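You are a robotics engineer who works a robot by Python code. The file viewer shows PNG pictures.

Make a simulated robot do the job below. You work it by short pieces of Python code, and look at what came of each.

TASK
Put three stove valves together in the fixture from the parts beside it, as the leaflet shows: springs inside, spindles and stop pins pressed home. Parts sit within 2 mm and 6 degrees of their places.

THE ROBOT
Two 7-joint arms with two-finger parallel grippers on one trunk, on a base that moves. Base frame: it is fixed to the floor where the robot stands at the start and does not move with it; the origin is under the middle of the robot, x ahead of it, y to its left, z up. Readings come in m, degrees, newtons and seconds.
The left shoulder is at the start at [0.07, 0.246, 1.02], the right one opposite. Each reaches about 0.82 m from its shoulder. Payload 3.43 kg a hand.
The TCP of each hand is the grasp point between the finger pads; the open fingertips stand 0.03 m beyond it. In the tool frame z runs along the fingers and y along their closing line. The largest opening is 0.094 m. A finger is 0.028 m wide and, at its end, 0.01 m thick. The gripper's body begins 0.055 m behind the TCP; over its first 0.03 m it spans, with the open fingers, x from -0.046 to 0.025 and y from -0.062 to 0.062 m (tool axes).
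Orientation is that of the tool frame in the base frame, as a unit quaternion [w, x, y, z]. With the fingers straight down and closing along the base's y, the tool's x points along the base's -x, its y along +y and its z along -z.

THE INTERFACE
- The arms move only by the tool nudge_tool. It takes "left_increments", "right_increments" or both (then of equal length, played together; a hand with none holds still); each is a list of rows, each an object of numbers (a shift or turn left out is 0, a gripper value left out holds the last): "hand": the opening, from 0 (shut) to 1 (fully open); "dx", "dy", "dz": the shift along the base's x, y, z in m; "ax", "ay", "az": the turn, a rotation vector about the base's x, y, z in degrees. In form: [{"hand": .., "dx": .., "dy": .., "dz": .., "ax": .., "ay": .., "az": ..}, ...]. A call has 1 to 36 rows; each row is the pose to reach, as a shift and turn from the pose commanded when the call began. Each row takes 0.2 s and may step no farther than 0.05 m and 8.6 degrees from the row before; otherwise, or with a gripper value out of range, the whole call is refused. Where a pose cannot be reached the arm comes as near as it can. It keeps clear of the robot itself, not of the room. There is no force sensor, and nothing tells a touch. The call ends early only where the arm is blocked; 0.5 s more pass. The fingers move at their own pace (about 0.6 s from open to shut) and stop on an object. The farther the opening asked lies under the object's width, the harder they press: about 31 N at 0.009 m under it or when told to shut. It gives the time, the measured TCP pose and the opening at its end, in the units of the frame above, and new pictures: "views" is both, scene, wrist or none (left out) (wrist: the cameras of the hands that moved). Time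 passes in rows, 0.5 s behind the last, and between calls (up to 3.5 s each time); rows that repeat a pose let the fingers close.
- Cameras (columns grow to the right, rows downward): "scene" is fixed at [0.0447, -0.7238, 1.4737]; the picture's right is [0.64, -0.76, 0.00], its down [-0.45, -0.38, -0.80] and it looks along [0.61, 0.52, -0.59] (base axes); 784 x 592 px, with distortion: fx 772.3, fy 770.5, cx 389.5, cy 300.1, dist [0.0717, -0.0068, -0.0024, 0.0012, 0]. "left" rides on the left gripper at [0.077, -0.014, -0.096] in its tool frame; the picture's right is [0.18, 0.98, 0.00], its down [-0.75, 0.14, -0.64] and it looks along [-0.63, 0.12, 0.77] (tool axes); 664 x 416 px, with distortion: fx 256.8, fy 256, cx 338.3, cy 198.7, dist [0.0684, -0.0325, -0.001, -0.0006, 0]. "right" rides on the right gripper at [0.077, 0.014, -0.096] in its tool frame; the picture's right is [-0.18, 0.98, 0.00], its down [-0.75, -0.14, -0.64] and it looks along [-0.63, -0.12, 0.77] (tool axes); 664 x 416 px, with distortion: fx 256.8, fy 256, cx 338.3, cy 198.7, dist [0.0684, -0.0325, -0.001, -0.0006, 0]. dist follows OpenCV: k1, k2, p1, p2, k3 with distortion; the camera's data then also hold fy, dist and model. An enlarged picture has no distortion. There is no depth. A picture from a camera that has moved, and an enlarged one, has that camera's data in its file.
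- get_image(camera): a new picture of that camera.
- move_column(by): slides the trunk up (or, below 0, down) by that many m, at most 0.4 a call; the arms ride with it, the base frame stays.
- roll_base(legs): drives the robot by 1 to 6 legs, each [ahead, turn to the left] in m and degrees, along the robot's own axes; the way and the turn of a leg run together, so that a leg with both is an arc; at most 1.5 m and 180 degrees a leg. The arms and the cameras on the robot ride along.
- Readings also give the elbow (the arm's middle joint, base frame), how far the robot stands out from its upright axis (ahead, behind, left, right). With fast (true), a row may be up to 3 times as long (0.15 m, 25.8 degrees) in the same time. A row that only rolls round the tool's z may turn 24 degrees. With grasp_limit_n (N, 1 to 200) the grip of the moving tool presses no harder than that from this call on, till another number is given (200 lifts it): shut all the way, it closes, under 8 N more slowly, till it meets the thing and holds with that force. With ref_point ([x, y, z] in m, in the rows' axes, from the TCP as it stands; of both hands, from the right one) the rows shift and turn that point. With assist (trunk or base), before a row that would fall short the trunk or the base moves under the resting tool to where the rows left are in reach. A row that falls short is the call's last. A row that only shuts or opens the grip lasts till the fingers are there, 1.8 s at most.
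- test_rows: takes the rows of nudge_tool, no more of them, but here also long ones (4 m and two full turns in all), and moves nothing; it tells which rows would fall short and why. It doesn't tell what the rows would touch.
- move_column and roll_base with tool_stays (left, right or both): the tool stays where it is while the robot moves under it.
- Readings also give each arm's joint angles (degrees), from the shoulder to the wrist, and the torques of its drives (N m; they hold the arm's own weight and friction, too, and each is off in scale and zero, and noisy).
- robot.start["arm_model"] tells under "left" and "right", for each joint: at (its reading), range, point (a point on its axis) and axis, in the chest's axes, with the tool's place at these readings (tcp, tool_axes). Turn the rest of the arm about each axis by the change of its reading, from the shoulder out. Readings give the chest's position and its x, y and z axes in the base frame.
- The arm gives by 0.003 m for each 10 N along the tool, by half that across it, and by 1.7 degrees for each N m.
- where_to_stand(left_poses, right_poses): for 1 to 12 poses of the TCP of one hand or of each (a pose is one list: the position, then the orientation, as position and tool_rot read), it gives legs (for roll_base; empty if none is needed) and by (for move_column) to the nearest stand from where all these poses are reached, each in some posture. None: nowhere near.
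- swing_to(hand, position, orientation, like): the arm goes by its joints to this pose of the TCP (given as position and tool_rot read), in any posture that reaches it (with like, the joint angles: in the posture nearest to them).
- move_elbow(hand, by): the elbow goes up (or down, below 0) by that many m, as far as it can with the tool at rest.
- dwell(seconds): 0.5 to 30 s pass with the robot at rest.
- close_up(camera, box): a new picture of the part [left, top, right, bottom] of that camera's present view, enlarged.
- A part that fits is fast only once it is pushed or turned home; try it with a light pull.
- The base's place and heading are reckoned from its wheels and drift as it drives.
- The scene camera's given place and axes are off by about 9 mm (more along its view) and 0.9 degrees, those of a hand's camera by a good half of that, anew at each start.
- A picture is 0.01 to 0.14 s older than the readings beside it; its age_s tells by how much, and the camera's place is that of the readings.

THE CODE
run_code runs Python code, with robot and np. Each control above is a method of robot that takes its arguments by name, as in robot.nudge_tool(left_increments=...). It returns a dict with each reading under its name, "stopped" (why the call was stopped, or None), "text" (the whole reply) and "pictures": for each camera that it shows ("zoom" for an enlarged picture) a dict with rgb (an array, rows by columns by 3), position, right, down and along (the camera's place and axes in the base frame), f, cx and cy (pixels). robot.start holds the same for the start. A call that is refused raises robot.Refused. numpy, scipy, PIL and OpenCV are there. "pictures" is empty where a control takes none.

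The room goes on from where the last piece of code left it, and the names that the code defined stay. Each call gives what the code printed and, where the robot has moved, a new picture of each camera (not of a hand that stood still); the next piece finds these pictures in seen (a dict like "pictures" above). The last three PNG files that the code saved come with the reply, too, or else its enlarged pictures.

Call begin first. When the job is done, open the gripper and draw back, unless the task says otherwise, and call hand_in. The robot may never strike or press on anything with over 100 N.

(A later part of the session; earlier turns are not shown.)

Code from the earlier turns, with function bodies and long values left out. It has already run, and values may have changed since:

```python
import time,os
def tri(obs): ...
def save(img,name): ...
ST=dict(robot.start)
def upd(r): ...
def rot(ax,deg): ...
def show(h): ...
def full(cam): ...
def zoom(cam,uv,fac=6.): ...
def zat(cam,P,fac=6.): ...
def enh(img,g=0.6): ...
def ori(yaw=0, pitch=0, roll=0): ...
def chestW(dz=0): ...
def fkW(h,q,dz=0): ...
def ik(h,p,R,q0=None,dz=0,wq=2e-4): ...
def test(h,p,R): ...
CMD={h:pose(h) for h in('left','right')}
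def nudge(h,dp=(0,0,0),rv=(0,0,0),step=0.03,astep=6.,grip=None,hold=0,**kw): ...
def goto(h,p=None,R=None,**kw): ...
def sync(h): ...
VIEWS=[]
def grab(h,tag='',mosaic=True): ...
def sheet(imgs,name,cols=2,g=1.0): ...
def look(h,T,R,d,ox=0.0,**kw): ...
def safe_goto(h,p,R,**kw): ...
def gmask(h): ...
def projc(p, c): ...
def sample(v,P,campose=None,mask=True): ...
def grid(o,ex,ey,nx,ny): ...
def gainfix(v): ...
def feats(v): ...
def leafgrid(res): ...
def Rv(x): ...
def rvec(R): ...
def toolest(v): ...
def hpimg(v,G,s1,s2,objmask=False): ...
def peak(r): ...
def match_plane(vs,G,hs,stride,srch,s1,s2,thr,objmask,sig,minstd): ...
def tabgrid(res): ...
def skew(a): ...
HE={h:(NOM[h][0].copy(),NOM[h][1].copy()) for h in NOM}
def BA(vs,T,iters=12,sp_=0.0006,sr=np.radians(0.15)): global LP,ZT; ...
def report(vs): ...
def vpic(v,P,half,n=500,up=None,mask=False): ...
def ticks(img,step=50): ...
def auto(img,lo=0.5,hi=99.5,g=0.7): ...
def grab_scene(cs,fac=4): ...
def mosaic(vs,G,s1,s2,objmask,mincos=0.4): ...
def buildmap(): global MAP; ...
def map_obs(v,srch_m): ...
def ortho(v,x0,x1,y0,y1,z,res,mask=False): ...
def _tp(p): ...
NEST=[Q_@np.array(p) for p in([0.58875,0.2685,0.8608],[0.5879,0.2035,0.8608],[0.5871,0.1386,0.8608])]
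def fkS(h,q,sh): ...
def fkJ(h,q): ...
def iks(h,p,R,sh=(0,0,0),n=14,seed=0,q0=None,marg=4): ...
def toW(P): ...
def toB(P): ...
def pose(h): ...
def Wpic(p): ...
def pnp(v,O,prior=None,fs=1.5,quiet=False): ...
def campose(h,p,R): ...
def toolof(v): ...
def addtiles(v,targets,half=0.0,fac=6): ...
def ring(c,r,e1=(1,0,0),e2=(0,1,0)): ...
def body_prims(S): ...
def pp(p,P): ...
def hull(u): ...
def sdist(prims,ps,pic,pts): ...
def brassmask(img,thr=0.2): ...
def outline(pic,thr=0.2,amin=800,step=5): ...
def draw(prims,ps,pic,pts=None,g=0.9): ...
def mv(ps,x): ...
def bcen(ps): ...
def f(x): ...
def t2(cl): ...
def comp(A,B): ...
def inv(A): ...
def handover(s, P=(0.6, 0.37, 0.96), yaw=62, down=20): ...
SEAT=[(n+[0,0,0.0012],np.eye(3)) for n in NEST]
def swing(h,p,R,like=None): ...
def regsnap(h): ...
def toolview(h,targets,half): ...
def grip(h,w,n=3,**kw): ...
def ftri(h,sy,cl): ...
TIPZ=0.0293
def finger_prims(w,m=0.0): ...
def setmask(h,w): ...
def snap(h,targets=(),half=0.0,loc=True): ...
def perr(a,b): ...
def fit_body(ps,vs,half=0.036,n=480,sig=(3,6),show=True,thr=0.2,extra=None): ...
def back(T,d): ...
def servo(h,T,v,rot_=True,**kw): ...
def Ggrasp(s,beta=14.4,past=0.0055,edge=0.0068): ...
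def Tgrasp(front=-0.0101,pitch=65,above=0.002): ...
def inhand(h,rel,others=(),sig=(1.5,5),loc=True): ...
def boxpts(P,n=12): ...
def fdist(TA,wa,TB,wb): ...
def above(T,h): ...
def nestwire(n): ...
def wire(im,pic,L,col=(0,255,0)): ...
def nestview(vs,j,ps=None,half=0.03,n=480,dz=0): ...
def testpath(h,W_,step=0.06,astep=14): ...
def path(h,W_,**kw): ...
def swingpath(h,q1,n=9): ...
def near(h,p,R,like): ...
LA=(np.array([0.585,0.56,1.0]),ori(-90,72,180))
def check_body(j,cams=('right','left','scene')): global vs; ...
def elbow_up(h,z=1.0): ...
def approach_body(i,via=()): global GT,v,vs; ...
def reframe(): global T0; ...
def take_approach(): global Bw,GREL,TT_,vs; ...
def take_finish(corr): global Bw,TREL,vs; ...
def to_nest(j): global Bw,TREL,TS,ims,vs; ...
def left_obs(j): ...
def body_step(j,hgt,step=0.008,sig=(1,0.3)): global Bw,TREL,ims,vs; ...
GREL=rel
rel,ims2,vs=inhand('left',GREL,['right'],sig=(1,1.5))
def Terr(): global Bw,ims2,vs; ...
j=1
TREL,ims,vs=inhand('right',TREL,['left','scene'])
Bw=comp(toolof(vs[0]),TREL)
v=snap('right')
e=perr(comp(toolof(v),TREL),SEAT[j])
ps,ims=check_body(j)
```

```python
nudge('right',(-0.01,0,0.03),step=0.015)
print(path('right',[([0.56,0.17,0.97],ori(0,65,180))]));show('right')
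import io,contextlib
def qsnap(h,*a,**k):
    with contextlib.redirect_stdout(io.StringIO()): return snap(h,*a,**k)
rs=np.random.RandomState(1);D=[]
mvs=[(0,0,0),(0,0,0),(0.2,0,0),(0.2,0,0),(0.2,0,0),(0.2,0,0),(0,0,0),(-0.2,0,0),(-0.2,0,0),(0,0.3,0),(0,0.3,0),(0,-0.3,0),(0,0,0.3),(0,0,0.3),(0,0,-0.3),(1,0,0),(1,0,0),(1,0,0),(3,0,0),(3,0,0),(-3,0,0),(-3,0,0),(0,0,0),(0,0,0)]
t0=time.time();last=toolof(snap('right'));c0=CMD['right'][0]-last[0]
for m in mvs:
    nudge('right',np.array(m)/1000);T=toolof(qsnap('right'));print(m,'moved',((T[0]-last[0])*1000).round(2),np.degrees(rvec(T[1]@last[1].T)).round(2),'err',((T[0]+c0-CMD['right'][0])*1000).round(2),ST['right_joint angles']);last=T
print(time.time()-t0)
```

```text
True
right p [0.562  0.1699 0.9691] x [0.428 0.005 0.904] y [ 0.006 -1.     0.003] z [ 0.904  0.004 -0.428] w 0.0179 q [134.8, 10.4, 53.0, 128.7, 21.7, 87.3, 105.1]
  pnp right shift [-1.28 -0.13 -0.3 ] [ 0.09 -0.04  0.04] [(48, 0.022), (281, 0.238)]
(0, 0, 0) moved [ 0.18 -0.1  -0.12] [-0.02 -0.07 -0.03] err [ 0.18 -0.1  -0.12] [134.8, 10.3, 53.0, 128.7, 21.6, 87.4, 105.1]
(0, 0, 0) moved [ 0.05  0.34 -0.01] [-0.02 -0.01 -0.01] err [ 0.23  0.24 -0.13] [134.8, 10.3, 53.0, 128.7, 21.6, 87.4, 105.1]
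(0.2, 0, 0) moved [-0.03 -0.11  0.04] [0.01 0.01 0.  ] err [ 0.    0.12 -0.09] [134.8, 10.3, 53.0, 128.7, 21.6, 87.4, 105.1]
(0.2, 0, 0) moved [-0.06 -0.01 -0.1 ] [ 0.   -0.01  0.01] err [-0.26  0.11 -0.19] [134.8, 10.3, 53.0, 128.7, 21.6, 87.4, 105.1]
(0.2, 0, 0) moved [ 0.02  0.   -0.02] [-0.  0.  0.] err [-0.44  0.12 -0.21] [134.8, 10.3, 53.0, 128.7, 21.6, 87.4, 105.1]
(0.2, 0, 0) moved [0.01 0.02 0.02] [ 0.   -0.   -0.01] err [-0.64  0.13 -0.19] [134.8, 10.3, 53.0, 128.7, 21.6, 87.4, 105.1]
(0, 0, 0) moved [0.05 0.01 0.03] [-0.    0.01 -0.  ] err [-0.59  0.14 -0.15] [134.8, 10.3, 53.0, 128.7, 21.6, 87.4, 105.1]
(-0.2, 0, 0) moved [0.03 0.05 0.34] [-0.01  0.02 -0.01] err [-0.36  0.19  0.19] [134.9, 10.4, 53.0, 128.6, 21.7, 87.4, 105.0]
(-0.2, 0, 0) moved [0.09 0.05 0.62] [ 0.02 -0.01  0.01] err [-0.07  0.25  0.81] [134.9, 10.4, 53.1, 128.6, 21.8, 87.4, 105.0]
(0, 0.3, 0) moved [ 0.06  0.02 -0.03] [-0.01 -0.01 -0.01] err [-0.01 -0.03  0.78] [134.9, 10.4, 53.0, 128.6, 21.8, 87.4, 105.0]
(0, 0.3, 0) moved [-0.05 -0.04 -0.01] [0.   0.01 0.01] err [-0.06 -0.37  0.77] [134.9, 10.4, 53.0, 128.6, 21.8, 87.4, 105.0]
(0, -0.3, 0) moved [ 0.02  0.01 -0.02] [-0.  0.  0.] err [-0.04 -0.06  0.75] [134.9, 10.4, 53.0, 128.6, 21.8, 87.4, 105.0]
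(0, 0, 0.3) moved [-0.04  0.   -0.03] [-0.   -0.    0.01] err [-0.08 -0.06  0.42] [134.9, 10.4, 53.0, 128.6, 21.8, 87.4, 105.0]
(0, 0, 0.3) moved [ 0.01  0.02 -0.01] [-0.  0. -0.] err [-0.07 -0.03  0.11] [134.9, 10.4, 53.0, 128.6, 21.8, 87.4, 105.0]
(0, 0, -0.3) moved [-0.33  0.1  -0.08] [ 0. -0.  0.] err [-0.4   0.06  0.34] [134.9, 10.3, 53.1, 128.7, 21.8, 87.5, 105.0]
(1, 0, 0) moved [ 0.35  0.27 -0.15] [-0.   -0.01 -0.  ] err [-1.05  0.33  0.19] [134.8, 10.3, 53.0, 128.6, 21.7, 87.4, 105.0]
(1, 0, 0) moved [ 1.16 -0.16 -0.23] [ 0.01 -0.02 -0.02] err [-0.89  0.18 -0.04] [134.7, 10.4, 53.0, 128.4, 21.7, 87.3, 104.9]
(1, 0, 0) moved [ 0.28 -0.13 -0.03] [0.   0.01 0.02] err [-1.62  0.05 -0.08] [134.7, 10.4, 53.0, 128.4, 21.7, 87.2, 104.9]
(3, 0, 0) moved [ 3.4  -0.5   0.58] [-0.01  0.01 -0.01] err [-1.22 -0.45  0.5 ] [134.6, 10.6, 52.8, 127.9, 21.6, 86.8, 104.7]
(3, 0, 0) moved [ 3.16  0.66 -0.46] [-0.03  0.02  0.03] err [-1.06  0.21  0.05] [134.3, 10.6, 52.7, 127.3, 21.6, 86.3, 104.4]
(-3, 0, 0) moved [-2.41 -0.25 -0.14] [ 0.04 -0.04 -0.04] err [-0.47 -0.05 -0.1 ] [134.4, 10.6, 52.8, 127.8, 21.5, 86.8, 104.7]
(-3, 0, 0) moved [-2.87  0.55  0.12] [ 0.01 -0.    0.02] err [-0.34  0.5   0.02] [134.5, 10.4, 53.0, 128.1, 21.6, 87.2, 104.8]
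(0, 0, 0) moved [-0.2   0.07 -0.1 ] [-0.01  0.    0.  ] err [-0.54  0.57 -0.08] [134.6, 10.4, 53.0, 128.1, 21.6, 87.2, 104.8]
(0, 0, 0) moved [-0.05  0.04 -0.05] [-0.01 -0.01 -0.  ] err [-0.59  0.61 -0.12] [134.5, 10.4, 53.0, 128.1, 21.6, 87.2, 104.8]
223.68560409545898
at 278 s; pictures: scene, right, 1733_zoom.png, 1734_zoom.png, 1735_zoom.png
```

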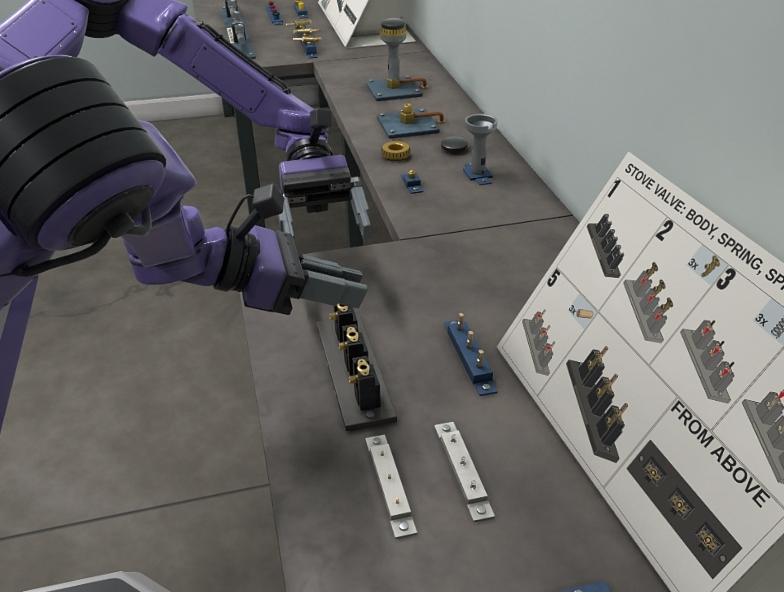

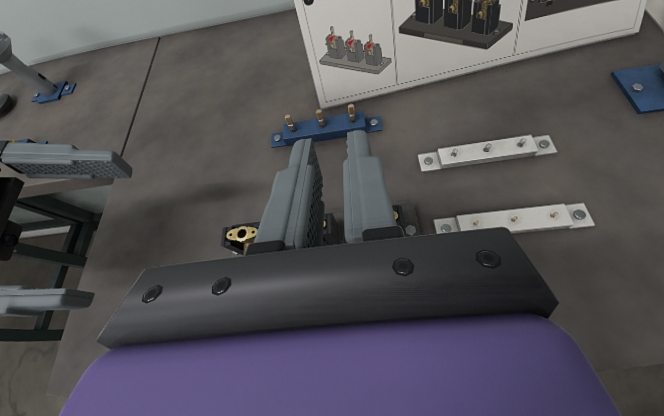

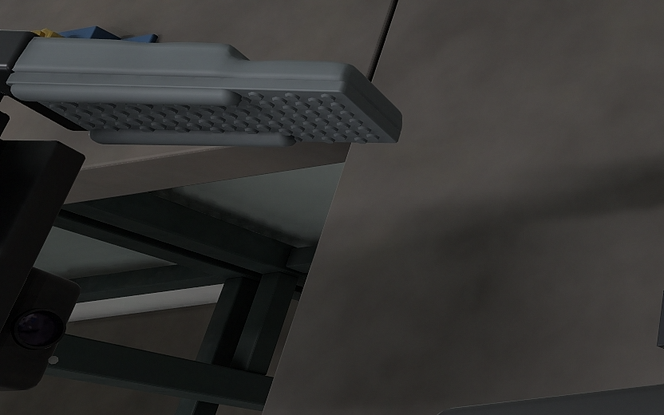

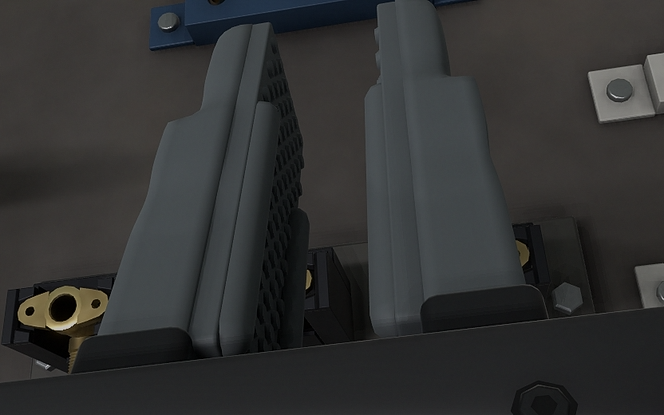

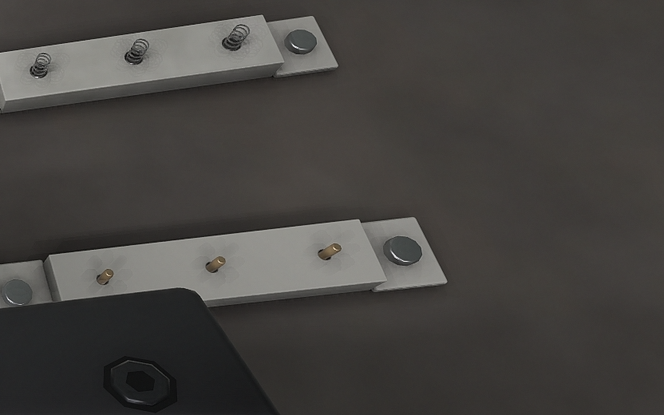

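```python
def wrist(h,d,pt=(0,0,TIPZ),**kw):
    # move the tool point pt by d (across the tool) by turning about the wrist centre
    p,R=CMD[h];L=R@(np.array(pt)+[0,0,0.19]);w=np.cross(L,np.array(d,float))/(L@L)
    return nudge(h,(Rv(w)-np.eye(3))@(0.19*R[:,2]),np.degrees(w),**kw)
tip=lambda T:T[0]+TIPZ*T[1][:,2]
last=toolof(qsnap('right'));Rr=CMD['right'][1]
for m in [(0,0.3),(0,0.3),(0,0.3),(0,0.3),(0,-0.3),(0,-0.3),(0,-0.3),(0.3,0),(0.3,0),(0.3,0),(-0.3,0),(-0.3,0),(-0.3,0),(0,1),(0,-1),(1,0),(-1,0)]:
    wrist('right',Rr@np.array([m[0],m[1],0])/1000);T=toolof(qsnap('right'));print(m,'tip moved',(Rr.T@(tip(T)-tip(last))*1000).round(2),np.degrees(Rr.T@rvec(T[1]@last[1].T)).round(2),ST['right_joint angles']);last=T
save(np.zeros((8,8,3),np.uint8),'a.png')
```

```text
(0, 0.3) tip moved [ 0.59  0.53 -0.16] [-0.02 -0.03  0.02] [134.7, 10.6, 53.0, 128.3, 21.7, 87.1, 104.7]
(0, 0.3) tip moved [0.07 0.37 0.11] [-0.49 -0.06  0.19] [134.7, 10.4, 53.0, 128.1, 21.9, 87.6, 104.7]
(0, 0.3) tip moved [ 0.03  0.68 -0.05] [0.01 0.03 0.02] [134.7, 10.4, 53.0, 128.1, 21.9, 87.6, 104.7]
(0, 0.3) tip moved [ 0.09 -0.1   0.05] [-0.01 -0.01 -0.01] [134.7, 10.4, 53.0, 128.1, 21.9, 87.6, 104.7]
(0, -0.3) tip moved [-0.03  0.1  -0.1 ] [0.02 0.02 0.01] [134.7, 10.4, 53.0, 128.1, 21.9, 87.6, 104.7]
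(0, -0.3) tip moved [-0.06 -0.05  0.05] [-0.01  0.01 -0.  ] [134.7, 10.4, 53.0, 128.1, 21.9, 87.6, 104.7]
(0, -0.3) tip moved [ 0.05 -0.09  0.05] [-0.01 -0.02 -0.  ] [134.7, 10.4, 53.0, 128.1, 21.9, 87.6, 104.7]
(0.3, 0) tip moved [-0.1  -0.05  0.13] [0.01 0.01 0.  ] [134.6, 10.4, 53.0, 128.1, 21.9, 87.6, 104.7]
(0.3, 0) tip moved [ 0.01  0.09 -0.05] [ 0.05  0.1  -0.03] [134.8, 10.1, 52.9, 128.1, 21.6, 87.8, 104.9]
(0.3, 0) tip moved [ 0.71 -0.21 -0.35] [-0.05  0.4  -0.11] [134.8, 10.0, 52.9, 128.1, 21.5, 87.9, 104.9]
(-0.3, 0) tip moved [0.02 0.14 0.01] [-0.    0.01  0.01] [134.8, 10.0, 52.9, 128.1, 21.5, 87.9, 104.9]
(-0.3, 0) tip moved [-0.02 -0.1   0.22] [-0.   -0.01  0.01] [134.8, 10.0, 52.9, 128.1, 21.5, 87.9, 104.9]
(-0.3, 0) tip moved [-0.62 -0.11  0.26] [ 0.01 -0.02 -0.01] [134.6, 9.9, 52.8, 128.0, 21.3, 88.0, 105.0]
(0, 1) tip moved [-0.47 -0.02  0.42] [-0.02  0.02  0.01] [134.6, 9.9, 52.8, 128.0, 21.3, 88.0, 105.0]
(0, -1) tip moved [-0.22  0.78 -0.  ] [ 0.01 -0.02 -0.01] [134.6, 10.0, 52.7, 128.1, 21.2, 87.9, 105.1]
(1, 0) tip moved [ 0.42 -0.8  -0.67] [0.02 0.01 0.02] [134.7, 9.9, 52.9, 128.1, 21.4, 88.1, 105.0]
(-1, 0) tip moved [ 0.23 -0.47 -0.28] [-0.02  0.01 -0.  ] [134.7, 9.9, 52.9, 128.1, 21.4, 88.1, 105.0]
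at 285 s; pictures: scene, a.png
```

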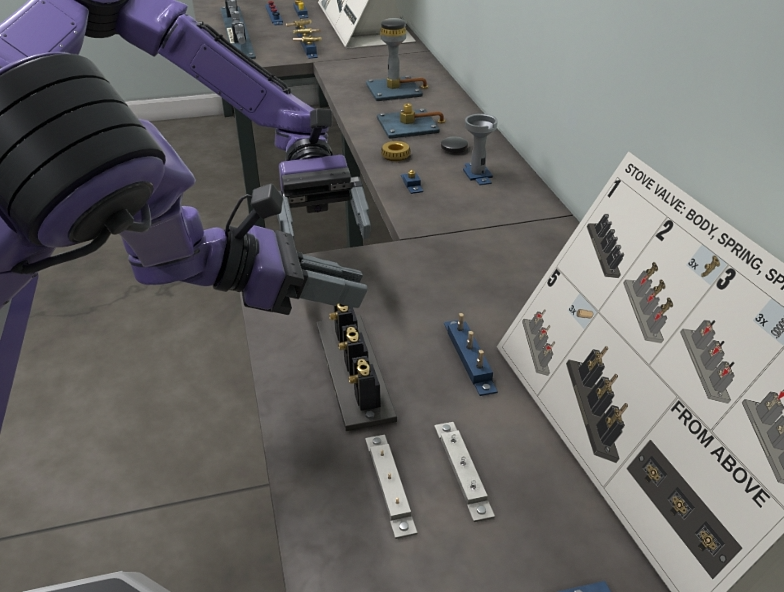

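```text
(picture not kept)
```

```python
def tv(P,half,n,cl): return tri([(vpic(VIEWS[k],P,half,n),u) for k,u in cl.items()])
P=[0.672,0.018,0.815]
print('spring hole',tv(P,.024,480,{3:(264,283),7:(264,280),8:(257,283),18:(259,268)}));print('spring top',tv(P,.024,480,{3:(265,222),7:(263,226),8:(257,240),18:(259,208)}))
P=[0.586,0.018,0.815]
print('pin hole',tv(P,.024,480,{8:(265,252),10:(247,263),15:(240,264),18:(243,261)}));print('pin top',tv(P,.024,480,{8:(261,242),10:(262,241),15:(241,217),18:(243,217)}))
print(path('right',[([0.60,0.10,0.96],ori(0,30,180))]));show('right')
for x in iks('right',[0.675,0.05,0.9],ori(0,0,0),n=14): print(round(x[0]),x[1].round(0),x[2].round(2))
print(testpath('right',[([0.64,0.07,0.96],ori(0,10,90))]),testpath('right',[([0.64,0.07,0.96],ori(0,10,-90))]))
```

```text
spring hole (array([0.6704, 0.0161, 0.8091]), [0.00021, 0.00052, 8e-05, 0.00027])
spring top (array([0.6706, 0.016 , 0.8181]), [0.00015, 0.00011, 6e-05, 3e-05])
pin hole (array([0.5856, 0.0159, 0.8094]), [3e-05, 7e-05, 0.00013, 3e-05])
pin top (array([0.5856, 0.016 , 0.8162]), [0.00015, 0.00013, 0.0002, 5e-05])
True
right p [0.6005 0.099  0.9611] x [0.867 0.001 0.499] y [ 0.002 -1.    -0.002] z [ 0.499  0.003 -0.867] w 0.0179 q [130.4, 30.9, 56.0, 114.8, 67.0, 70.2, 61.9]
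51 [  94.   28.   86.   74.  -52. -108.   80.] [ 0.42 -0.17  1.09]
49 [105.  26.  69.  74. -44. -96.  73.] [ 0.41 -0.16  1.14]
47 [110.  24.  62.  74. -40. -91.  69.] [ 0.41 -0.15  1.16]
43 [116.  20.  51.  74. -32. -84.  63.] [ 0.41 -0.13  1.18]
43 [116.  20.  50.  74. -32. -84.  63.] [ 0.41 -0.13  1.19]
40 [119.  17.  45.  74. -28. -81.  60.] [ 0.41 -0.12  1.2 ]
38 [122.  15.  40.  74. -23. -78.  56.] [ 0.4  -0.11  1.21]
32 [126.   9.  31.  74. -14. -73.  49.] [ 0.4  -0.09  1.23]
24 [130.   1.  20.  74.   1. -69.  40.] [ 0.39 -0.05  1.24]
10 [ 67.  20. 130.  74.   1. 145. 162.] [ 0.41 -0.13  0.98]
5 [ 101.   27.   74.   74.   72.  100. -167.] [ 0.42 -0.16  1.12]
4 [ 70.  22. 124.  74.  11. 139. 168.] [ 0.41 -0.14  1.  ]
('every row is in reach', 7) ('every row is in reach', 7)
at 286 s; pictures: scene, right
```

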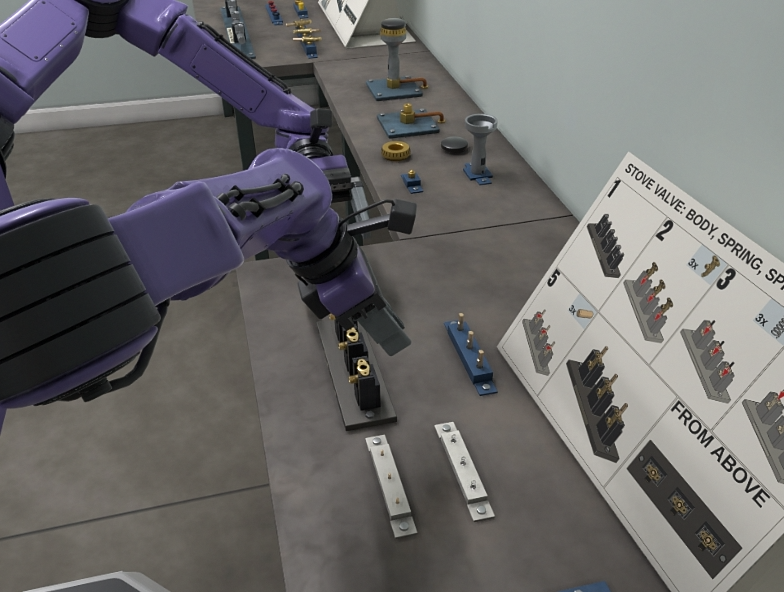

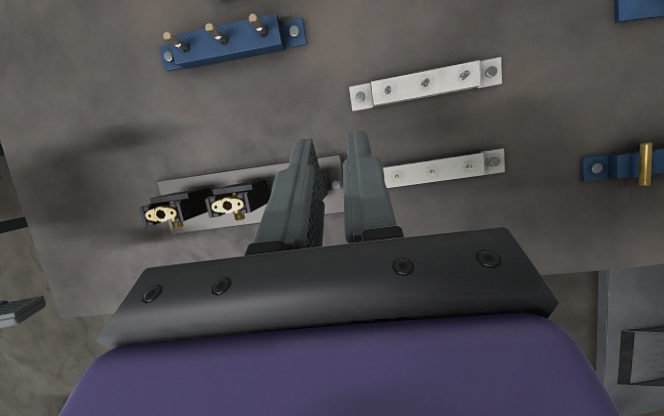

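```python
reframe()
RV_=ori(0,0,90)
SPR=[np.array([0.6705,0.016+d,0.8181]) for d in(0.036,0,-0.036)]
def at(P,R,pt): return np.array(P)-R@np.array(pt),R
SPT=np.array([0.006,0,TIPZ-0.0058])   # the spring's top in the tool frame
k=0;GT=at(SPR[k],RV_,SPT)
assert path('right',[([0.64,0.07,0.96],ori(0,10,90)),above(GT,0.06),above(GT,0.018)],grip=0.013/0.094);show('right');print(toW(ST['right_elbow']))
def circ(c,r,R=np.eye(3),n=32):
    a=np.linspace(0,2*np.pi,n+1);return np.array(c)+r*(np.cos(a)[:,None]*R[:,0]+np.sin(a)[:,None]*R[:,1])
def views(vs,P,half,L=(),n=480,g=0.8,tk=True,up=None,pics=None):
    out=[]
    for v in vs:
        addtiles(v,[P],half*0.9);pic=vpic(v,P,half,n,up=up);im=wire(auto(pic['rgb'],g=g).copy(),pic,L);out.append(ticks(im) if tk else im)
        if pics is not None: pics.append(pic)
    return out
vs=[snap('right'),snap('scene')]
print(perr(toolof(vs[0]),above(GT,0.018)))
sheet([im for k_ in range(3) for im in views(vs,SPR[k_]-[0,0,0.003],0.012,[circ(SPR[k_],0.0025),circ(SPR[k_]-[0,0,0.0088],0.003)],n=320)],'a.png',6)
```

```text
offset [-0.6121 -0.0174 -0.2723] [0.488  0.4019 0.4857] 98
right p [0.6711 0.0458 0.8598] x [-0.002  1.     0.003] y [ 1.     0.002 -0.001] z [-0.001  0.003 -1.   ] w 0.0128 q [110.7, 21.9, 52.4, 75.5, 94.8, 80.8, -72.2]
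[ 0.4148 -0.1411  1.1593]
  pnp right shift [ 0.29 -0.88  0.27] [-0.02  0.02 -0.04] [(10, 0.021), (60, 0.272)]
(array([ 0.72, -0.74,  0.67]), array([0.06, 0.02, 0.03]))
at 292 s; pictures: scene, right, a.png
```

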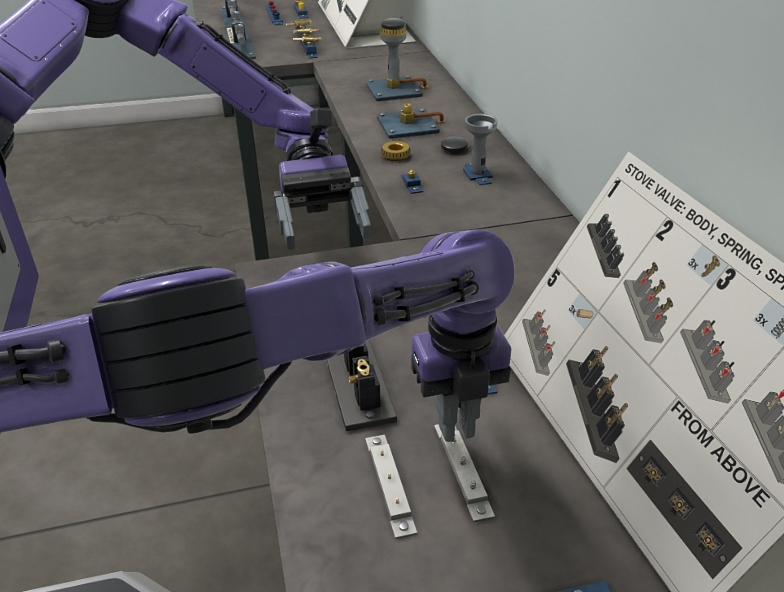

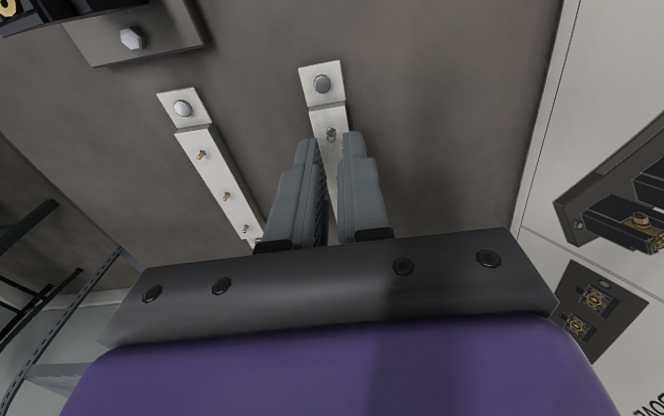

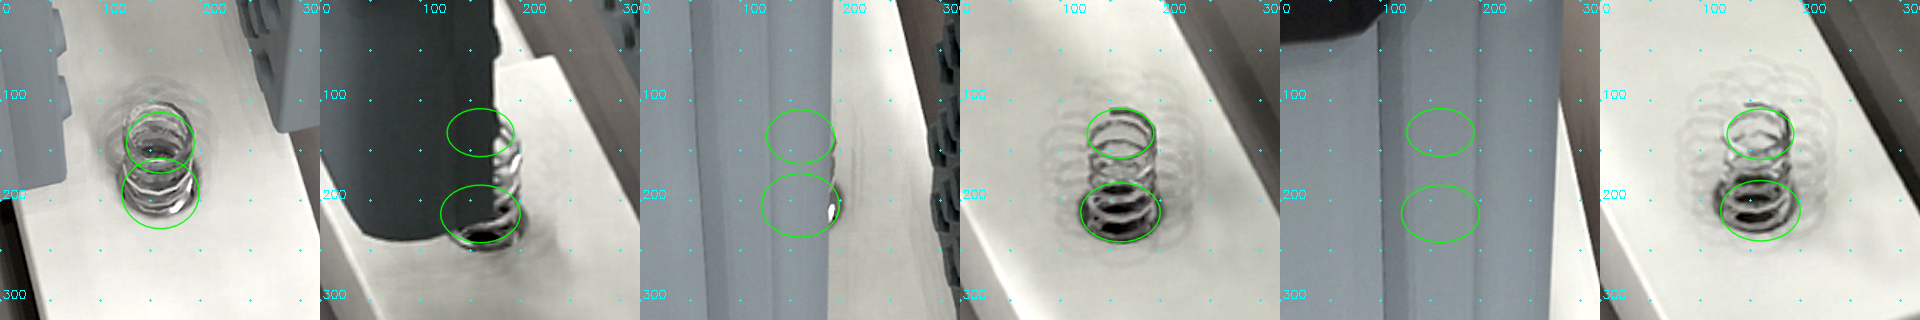

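```python
SPR=[np.array([0.6705,0.016+d,0.8181]) for d in(0.0352,0,-0.0352)]
def converge(h,T,tol=(0.4,0.8,0.6),n=5,v=None,step=0.006):
    for it in range(n+1):
        if v is None or it>0: v=qsnap(h)
        e=perr(toolof(v),T);print('  err',*e)
        if (np.abs(e[0])<np.array(tol)).all() or it==n: return v
        big=np.abs(e[1]).max()>0.5
        nudge(h,-e[0]/1000*(1 if np.abs(e[0]).max()>1.5 else 0.8),-e[1] if big else (0,0,0),step=step)
GT=at(SPR[k],RV_,SPT)
v=converge('right',GT,v=vs[0])
ims=views([v,snap('scene')],SPR[k]-[0,0,0.003],0.014,[circ(SPR[k],0.0025)],n=400)
e=perr(toolof(v),GT)[0];assert np.abs(e).max()<1
print(grip('right',0.002,n=5))
ims+=views([qsnap('right'),snap('scene')],SPR[k]-[0,0,0.003],0.014,[],n=400)
nudge('right',(0,0,0.02),step=0.003);print(ST['right_width'])
ims+=views([qsnap('right'),snap('scene')],SPR[k]+[0,0,0.012],0.014,[],n=400)
sheet(ims,'a.png',4)
```

```text
err [ 0.72  0.06 18.67] [0.06 0.02 0.03]
  err [-0.65 -0.02  0.77] [ 0.08 -0.02  0.06]
  err [-0.69  0.14 -0.53] [ 0.11 -0.04  0.05]
  err [ 0.29 -0.01 -0.61] [ 0.12 -0.03  0.04]
  err [ 0.44  0.04 -0.09] [ 0.14 -0.04  0.04]
  err [ 0.53  0.04 -0.02] [ 0.1  -0.05  0.05]
0.0048
0.0048
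at 298 s; pictures: scene, right, a.png
```

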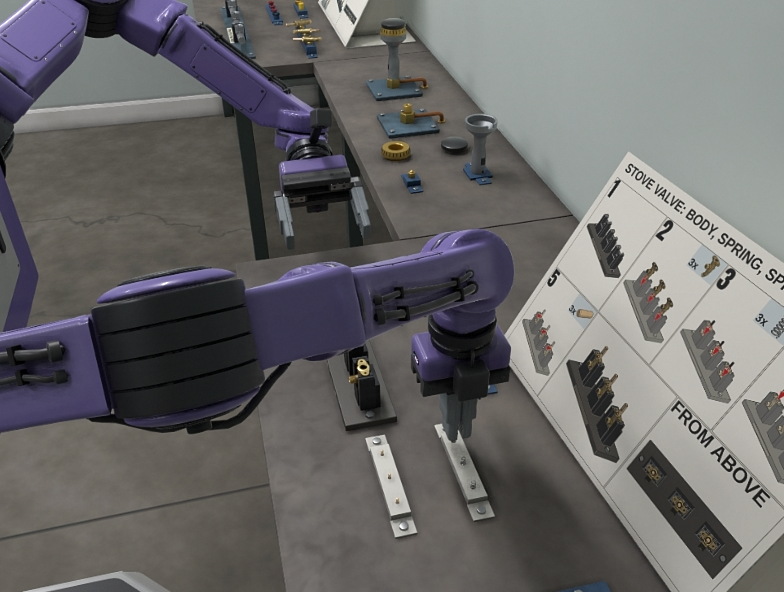

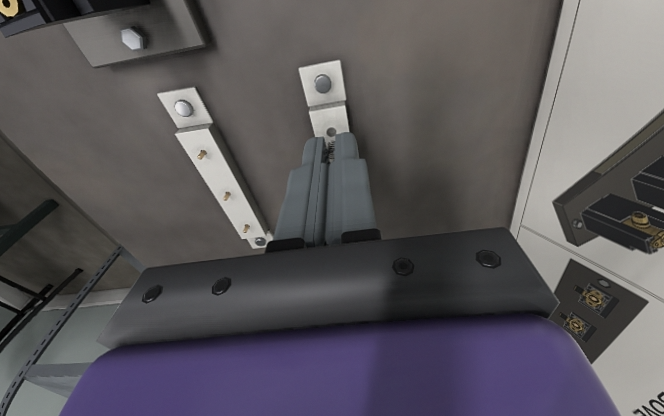

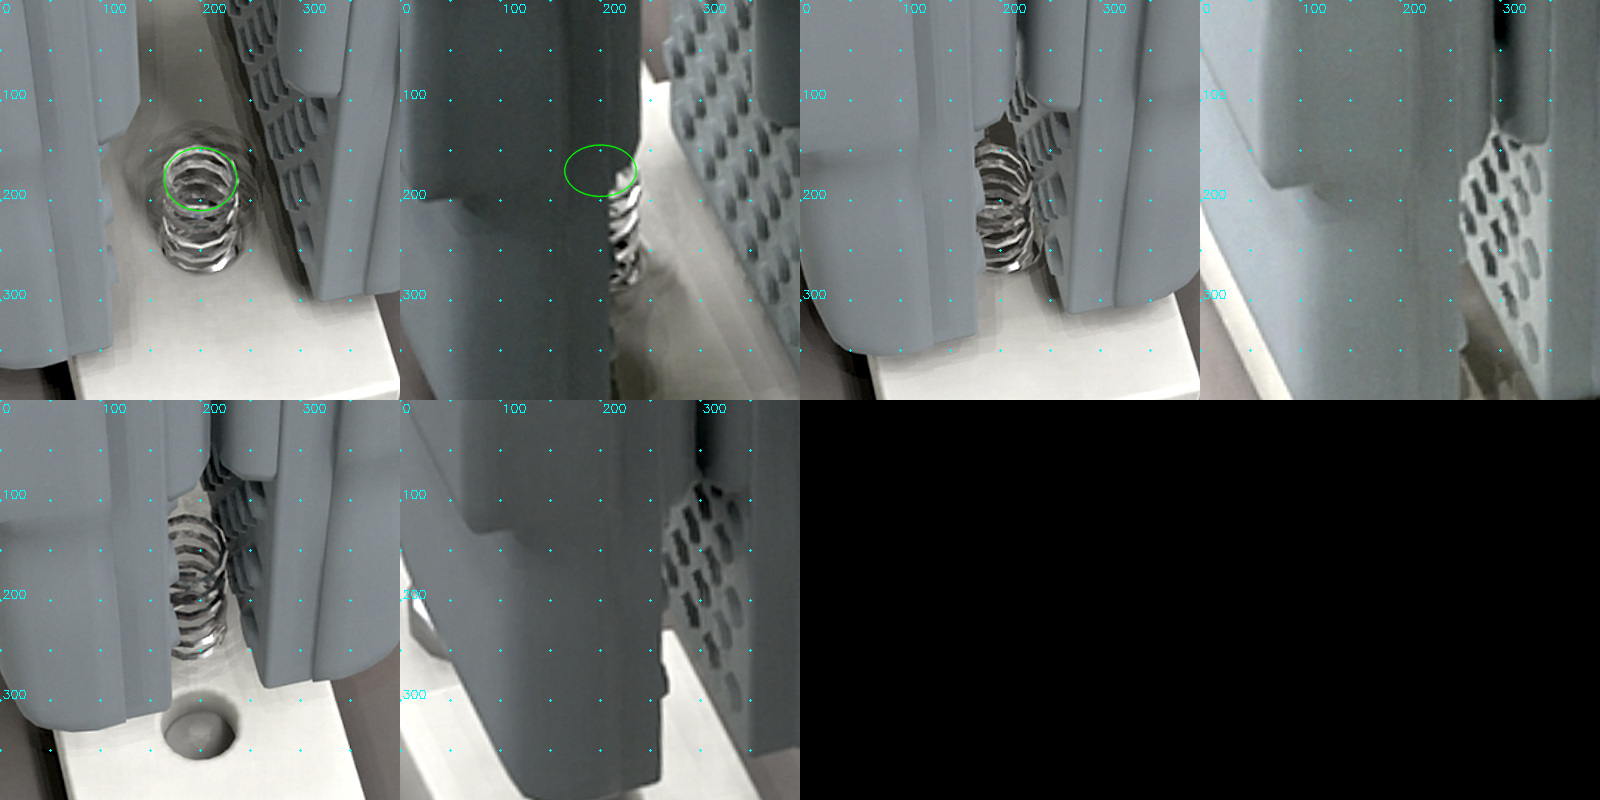

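```python
BORE=[n+np.array([0.0003,0,0.00095]) for n in NEST]
left_obs(0)
j=0;TS=at(BORE[j]+[0,0,0.020],RV_,SPT)
nudge('right',(0,0,0.07),step=0.02)
assert path('right',[above(TS,0.03),TS],step=0.02);show('right');print(toW(ST['right_elbow']))
vs=[snap('right'),snap('left'),snap('scene')];T=toolof(vs[0]);print(perr(T,TS));top=T[0]+T[1]@SPT
PICS=[];sheet(views(vs,BORE[j]+[0,0,0.006],0.018,[circ(BORE[j],0.0042),circ(top,0.0025),circ(top-[0,0,0.014],0.0025)],n=600,pics=PICS),'a.png',3)
```

```text
left p [0.5839 0.4442 0.9289] x [-0.004 -0.307  0.952] y [-1.     0.004 -0.003] z [-0.003 -0.952 -0.307] w 0.0943 q [130.8, 57.4, 18.7, 93.1, 38.7, -79.2, 82.3]
right p [0.5884 0.271  0.9066] x [0.001 1.    0.   ] y [ 1.    -0.001  0.   ] z [ 0.  0. -1.] w 0.0048 q [114.1, -4.6, 61.3, 71.2, 99.6, 85.4, -51.8]
[ 0.4183 -0.0046  1.1821]
  pnp right shift [-1.32  0.1   0.71] [-0.    0.09  0.09] [(15, 0.016), (40, 0.31)]
  pnp left shift [0.12 0.23 1.18] [ 0.02 -0.03  0.05] [(3, 0.013), (151, 0.246)]
(array([0.62, 0.78, 2.05]), array([0.02, 0.1 , 0.01]))
at 304 s; pictures: scene, right, left, a.png
```

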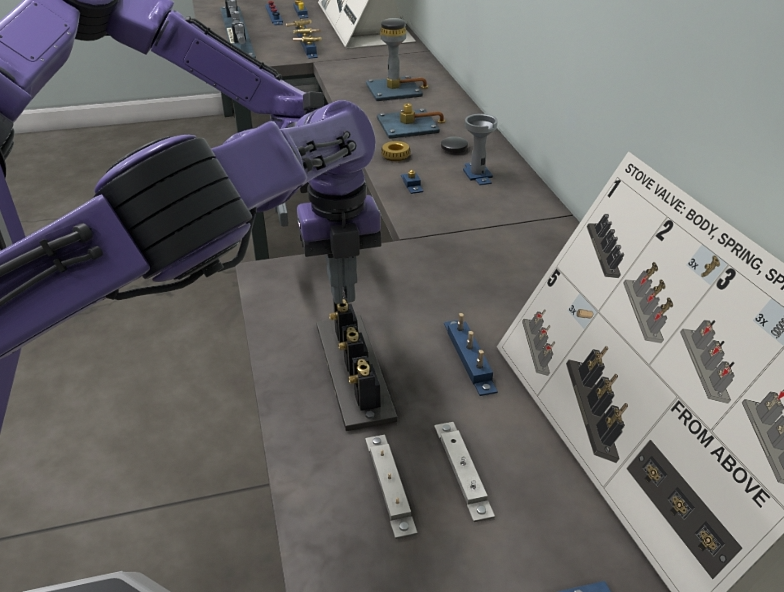

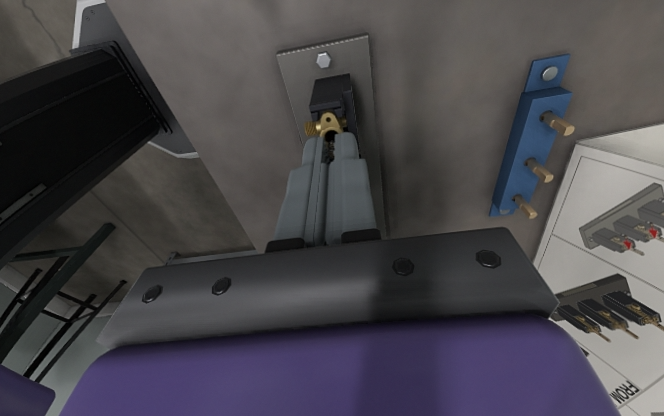

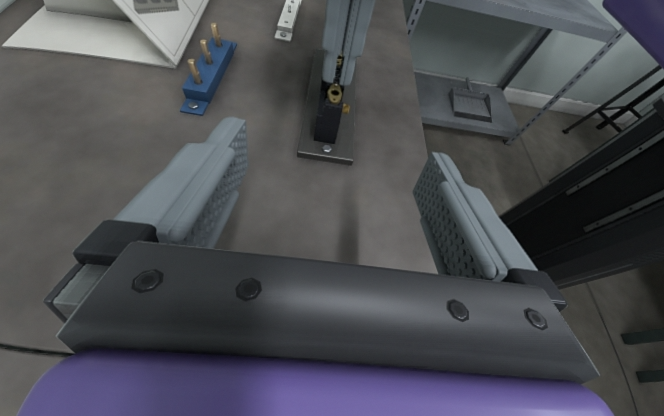

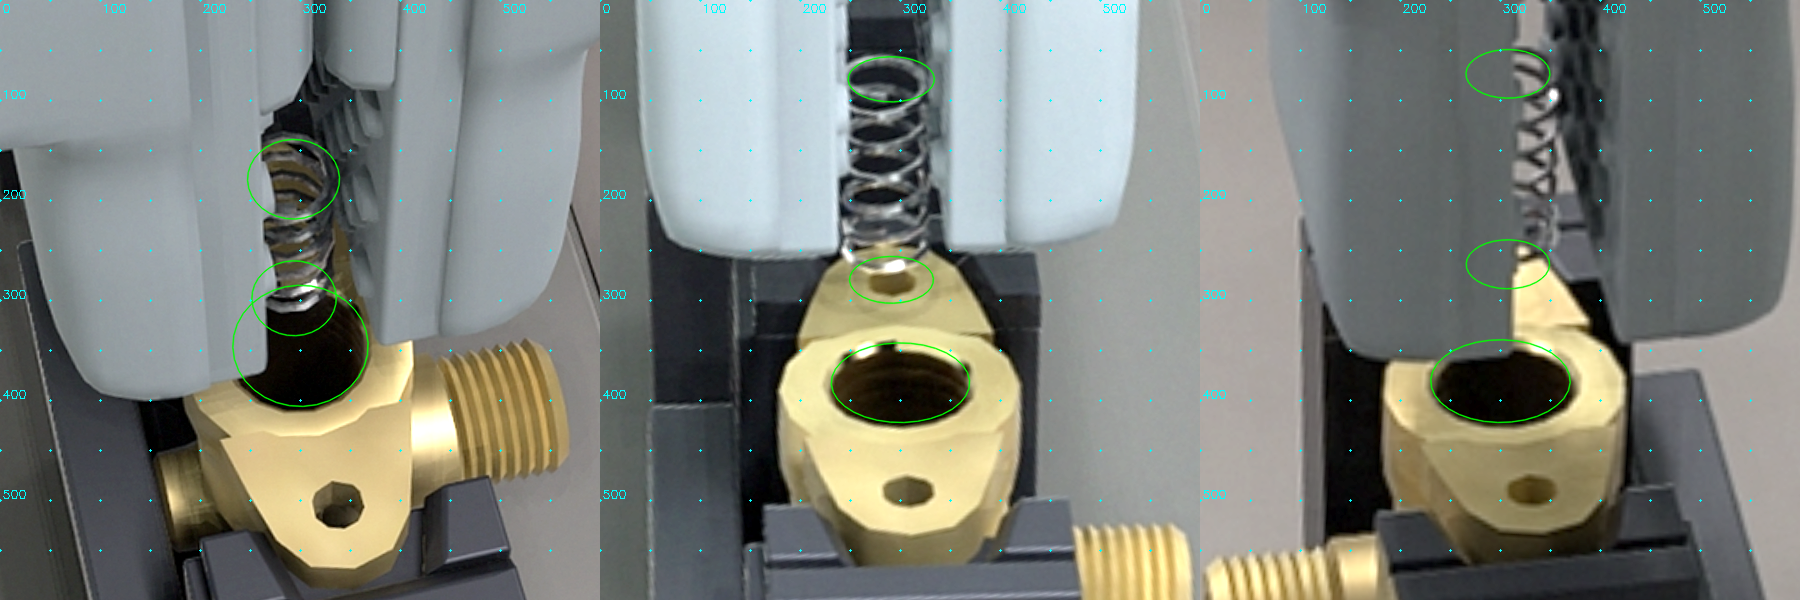

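```python
SPT2=SPT+np.array([0,0.0002,0])
TS=at(BORE[j]+[0,0,0.0073],RV_,SPT2)
v=converge('right',above(TS,0.002),v=vs[0],tol=(0.5,0.5,1.2),n=1)
v=converge('right',TS,v=v,tol=(0.3,0.35,0.8),n=6)
vs=[v,qsnap('left'),snap('scene')];T=toolof(v);top=T[0]+T[1]@SPT2
sheet(views(vs,BORE[j]+[0,0,0.002],0.014,[circ(BORE[j],0.0042),circ(top,0.0025)],n=500),'a.png',3)
```

```text
err [ 0.82  0.78 12.75] [0.02 0.1  0.01]
  err [-0.69 -0.34 -0.85] [ 0.05 -0.05  0.04]
  err [-0.69 -0.34  1.15] [ 0.05 -0.05  0.04]
  err [ 0.1  -0.49 -0.07] [0.08 0.02 0.02]
  err [-0.19 -0.36 -0.56] [ 0.07 -0.01  0.01]
  err [ 0.25 -0.25  0.15] [ 0.1  -0.03  0.05]
at 307 s; pictures: scene, right, a.png
```

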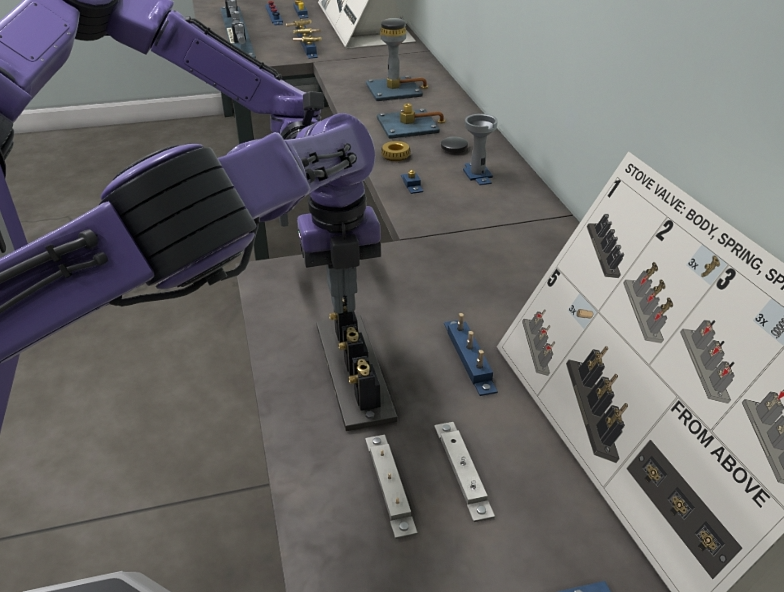

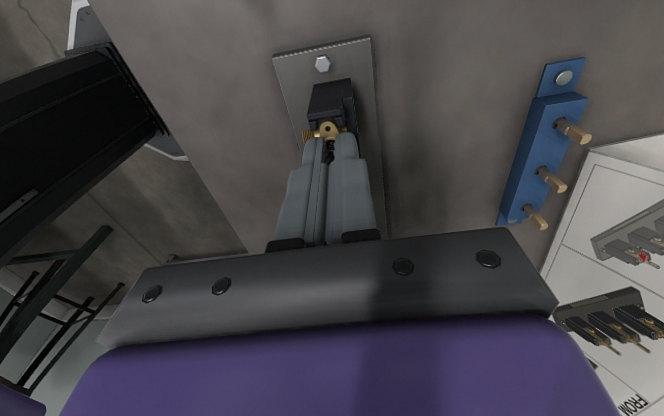

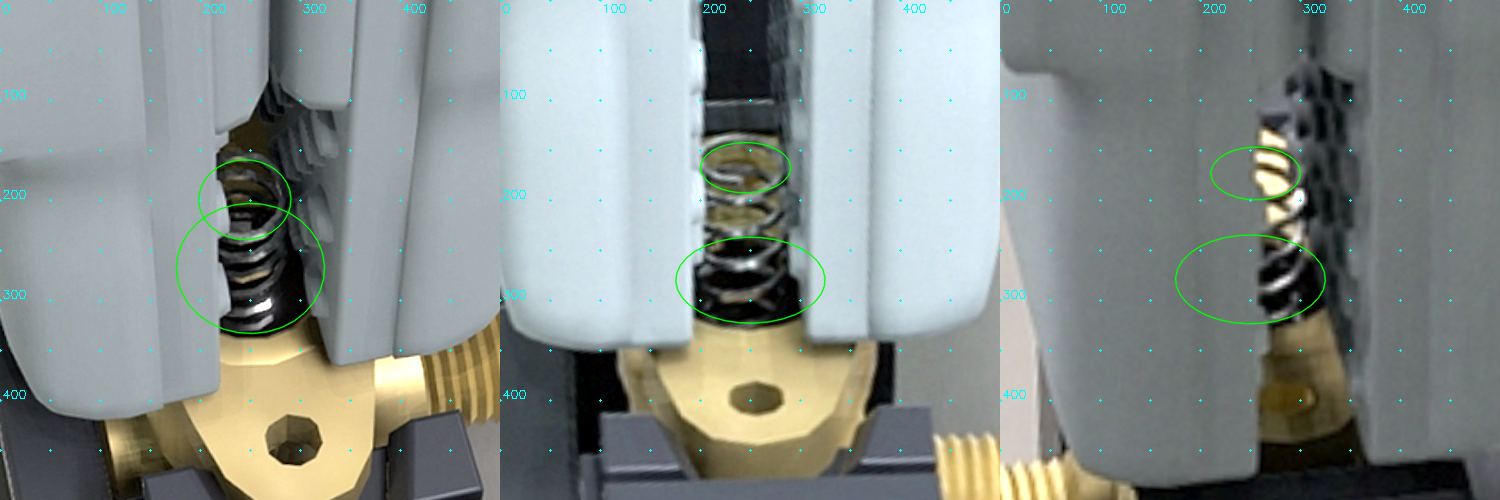

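```python
print(grip('right',0.013,n=4));nudge('right',(0,0,0.02),step=0.01)
def peek(j,hgt=0.165):
    R=rot('x',14)@RV_;p=BORE[j]+[0,0,hgt]-R@HE['right'][0];assert p[2]+0.03*R[2,2]>0.885,p
    assert path('right',[(p,R)],step=0.02);v=qsnap('right');print(v['cam'][0]-BORE[j]);return v
v=peek(0);ims=views([v],BORE[0]-[0,0,0.008],0.008,[],n=500,g=0.45)+views([v],BORE[0],0.02,[],n=500);sheet(ims,'a.png')
```

```text
0.0129
Traceback (most recent call last):
  File "code69", line 6, in <module>
    v=peek(0);ims=views([v],BORE[0]-[0,0,0.008],0.008,[],n=500,g=0.45)+views([v],BORE[0],0.02,[],n=500);sheet(ims,'a.png')
  File "code69", line 4, in peek
    R=rot('x',14)@RV_;p=BORE[j]+[0,0,hgt]-R@HE['right'][0];assert p[2]+0.03*R[2,2]>0.885,p
                                                                  ^^^^^^^^^^^^^^^^^^^^^^
AssertionError: [0.5696 0.2267 0.9123]
at 309 s; pictures: scene, right
```

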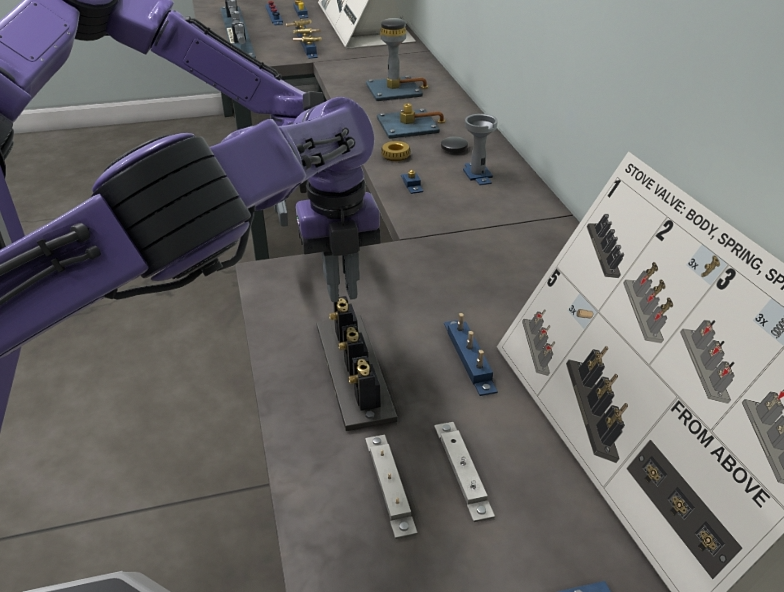

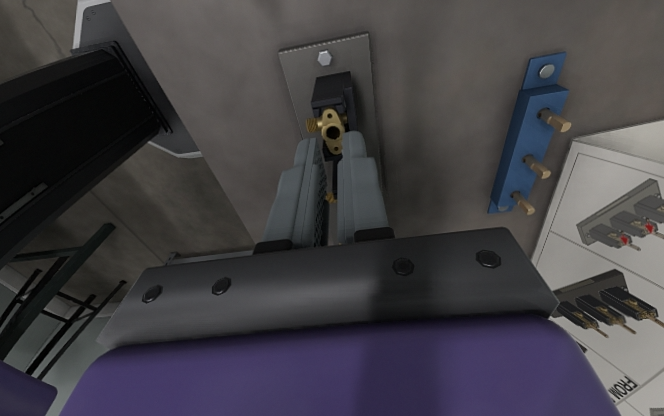

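```python
v=peek(0,0.17);ims=views([v],BORE[0]-[0,0,0.008],0.008,[],n=500,g=0.45,tk=False)+views([v],BORE[0],0.02,[],n=500,tk=False);sheet(ims,'a.png')
```

```text
[ 0.0007 -0.      0.1708]
at 310 s; pictures: scene, right, a.png
```

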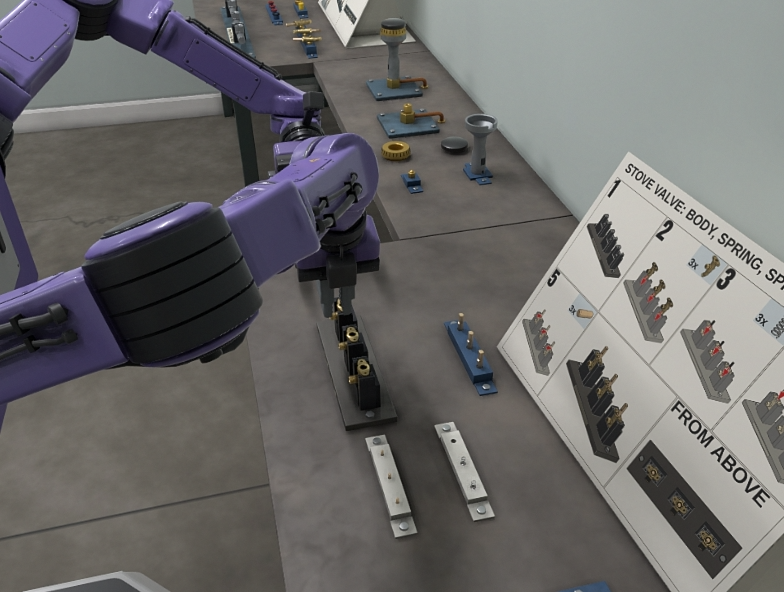

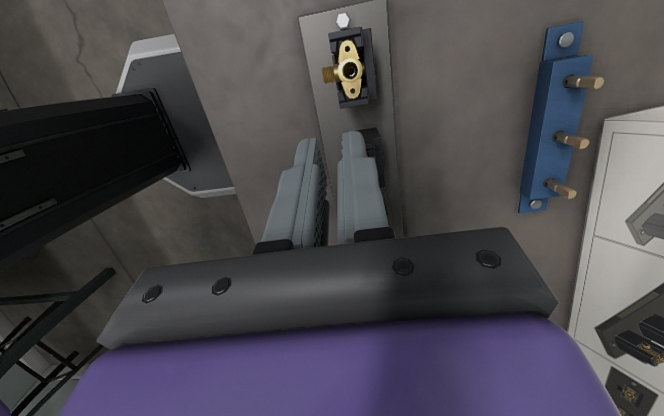

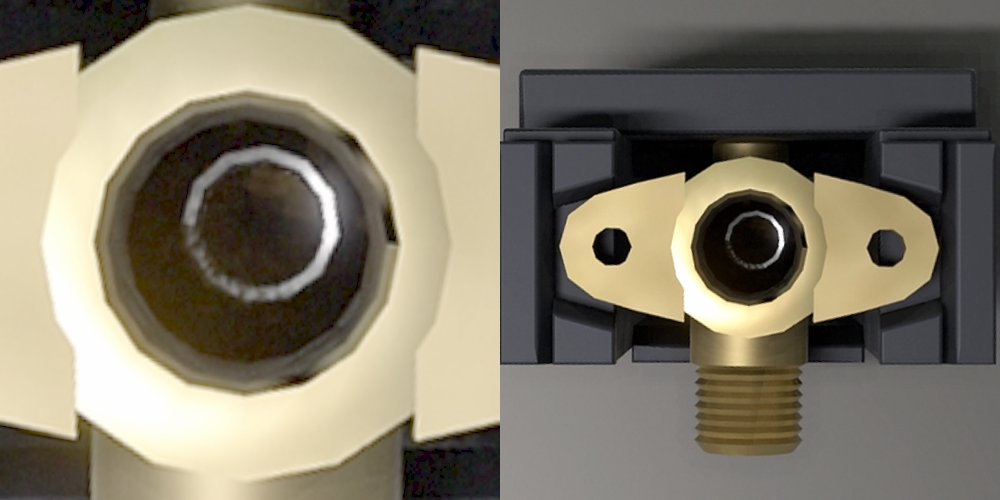

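```python
def fetch_spring(k,j):
    global vs
    GT=at(SPR[k],RV_,SPT)
    assert path('right',[above(GT,0.10),above(GT,0.015)],grip=0.013/0.094,step=0.025);print('elbow',toW(ST['right_elbow']))
    v=converge('right',GT,tol=(0.5,0.8,0.7));e=perr(toolof(v),GT)[0];assert np.abs(e).max()<1
    ims=views([v],SPR[k]-[0,0,0.003],0.014,[circ(SPR[k],0.0025)],n=480)
    w=grip('right',0.002,n=5);nudge('right',(0,0,0.015),step=0.003);print(w,ST['right_width']);assert ST['right_width']>0.004
    nudge('right',(0,0,0.075),step=0.02)
    TS=at(BORE[j]+[0,0,0.019],RV_,SPT2)
    assert path('right',[above(TS,0.03),TS],step=0.02);left_obs(j)
    vs=[snap('right'),snap('left'),snap('scene')];T=toolof(vs[0]);print(perr(T,TS));top=T[0]+T[1]@SPT2
    sheet(ims+views(vs,BORE[j]+[0,0,0.006],0.018,[circ(BORE[j],0.0042),circ(top,0.0025),circ(top-[0,0,0.012],0.0025)],n=480),'a.png',4)
fetch_spring(1,1)
```

```text
elbow [ 0.4067 -0.1606  1.1597]
  err [ 1.71 -0.63 16.82] [-0.08  0.33  0.09]
  err [-1.1   0.63 -0.68] [-0.08  0.27  0.06]
  err [-0.37  0.41 -0.57] [-0.04  0.26  0.09]
0.0048 0.0048
left p [0.5864 0.3799 0.9303] x [-0.002 -0.308  0.951] y [-1.     0.005 -0.001] z [-0.004 -0.951 -0.308] w 0.0943 q [128.4, 52.2, 22.9, 98.4, 40.1, -68.7, 77.6]
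  pnp right shift [ 0.29 -0.54  0.15] [ 0.02 -0.04 -0.  ] [(7, 0.015), (50, 0.343)]
  pnp left shift [0.09 0.84 0.74] [-0.01 -0.01 -0.05] [(17, 0.029), (171, 0.281)]
(array([ 0.74, -0.09, -0.39]), array([-0.05,  0.14,  0.12]))
at 324 s; pictures: scene, right, left, a.png
```

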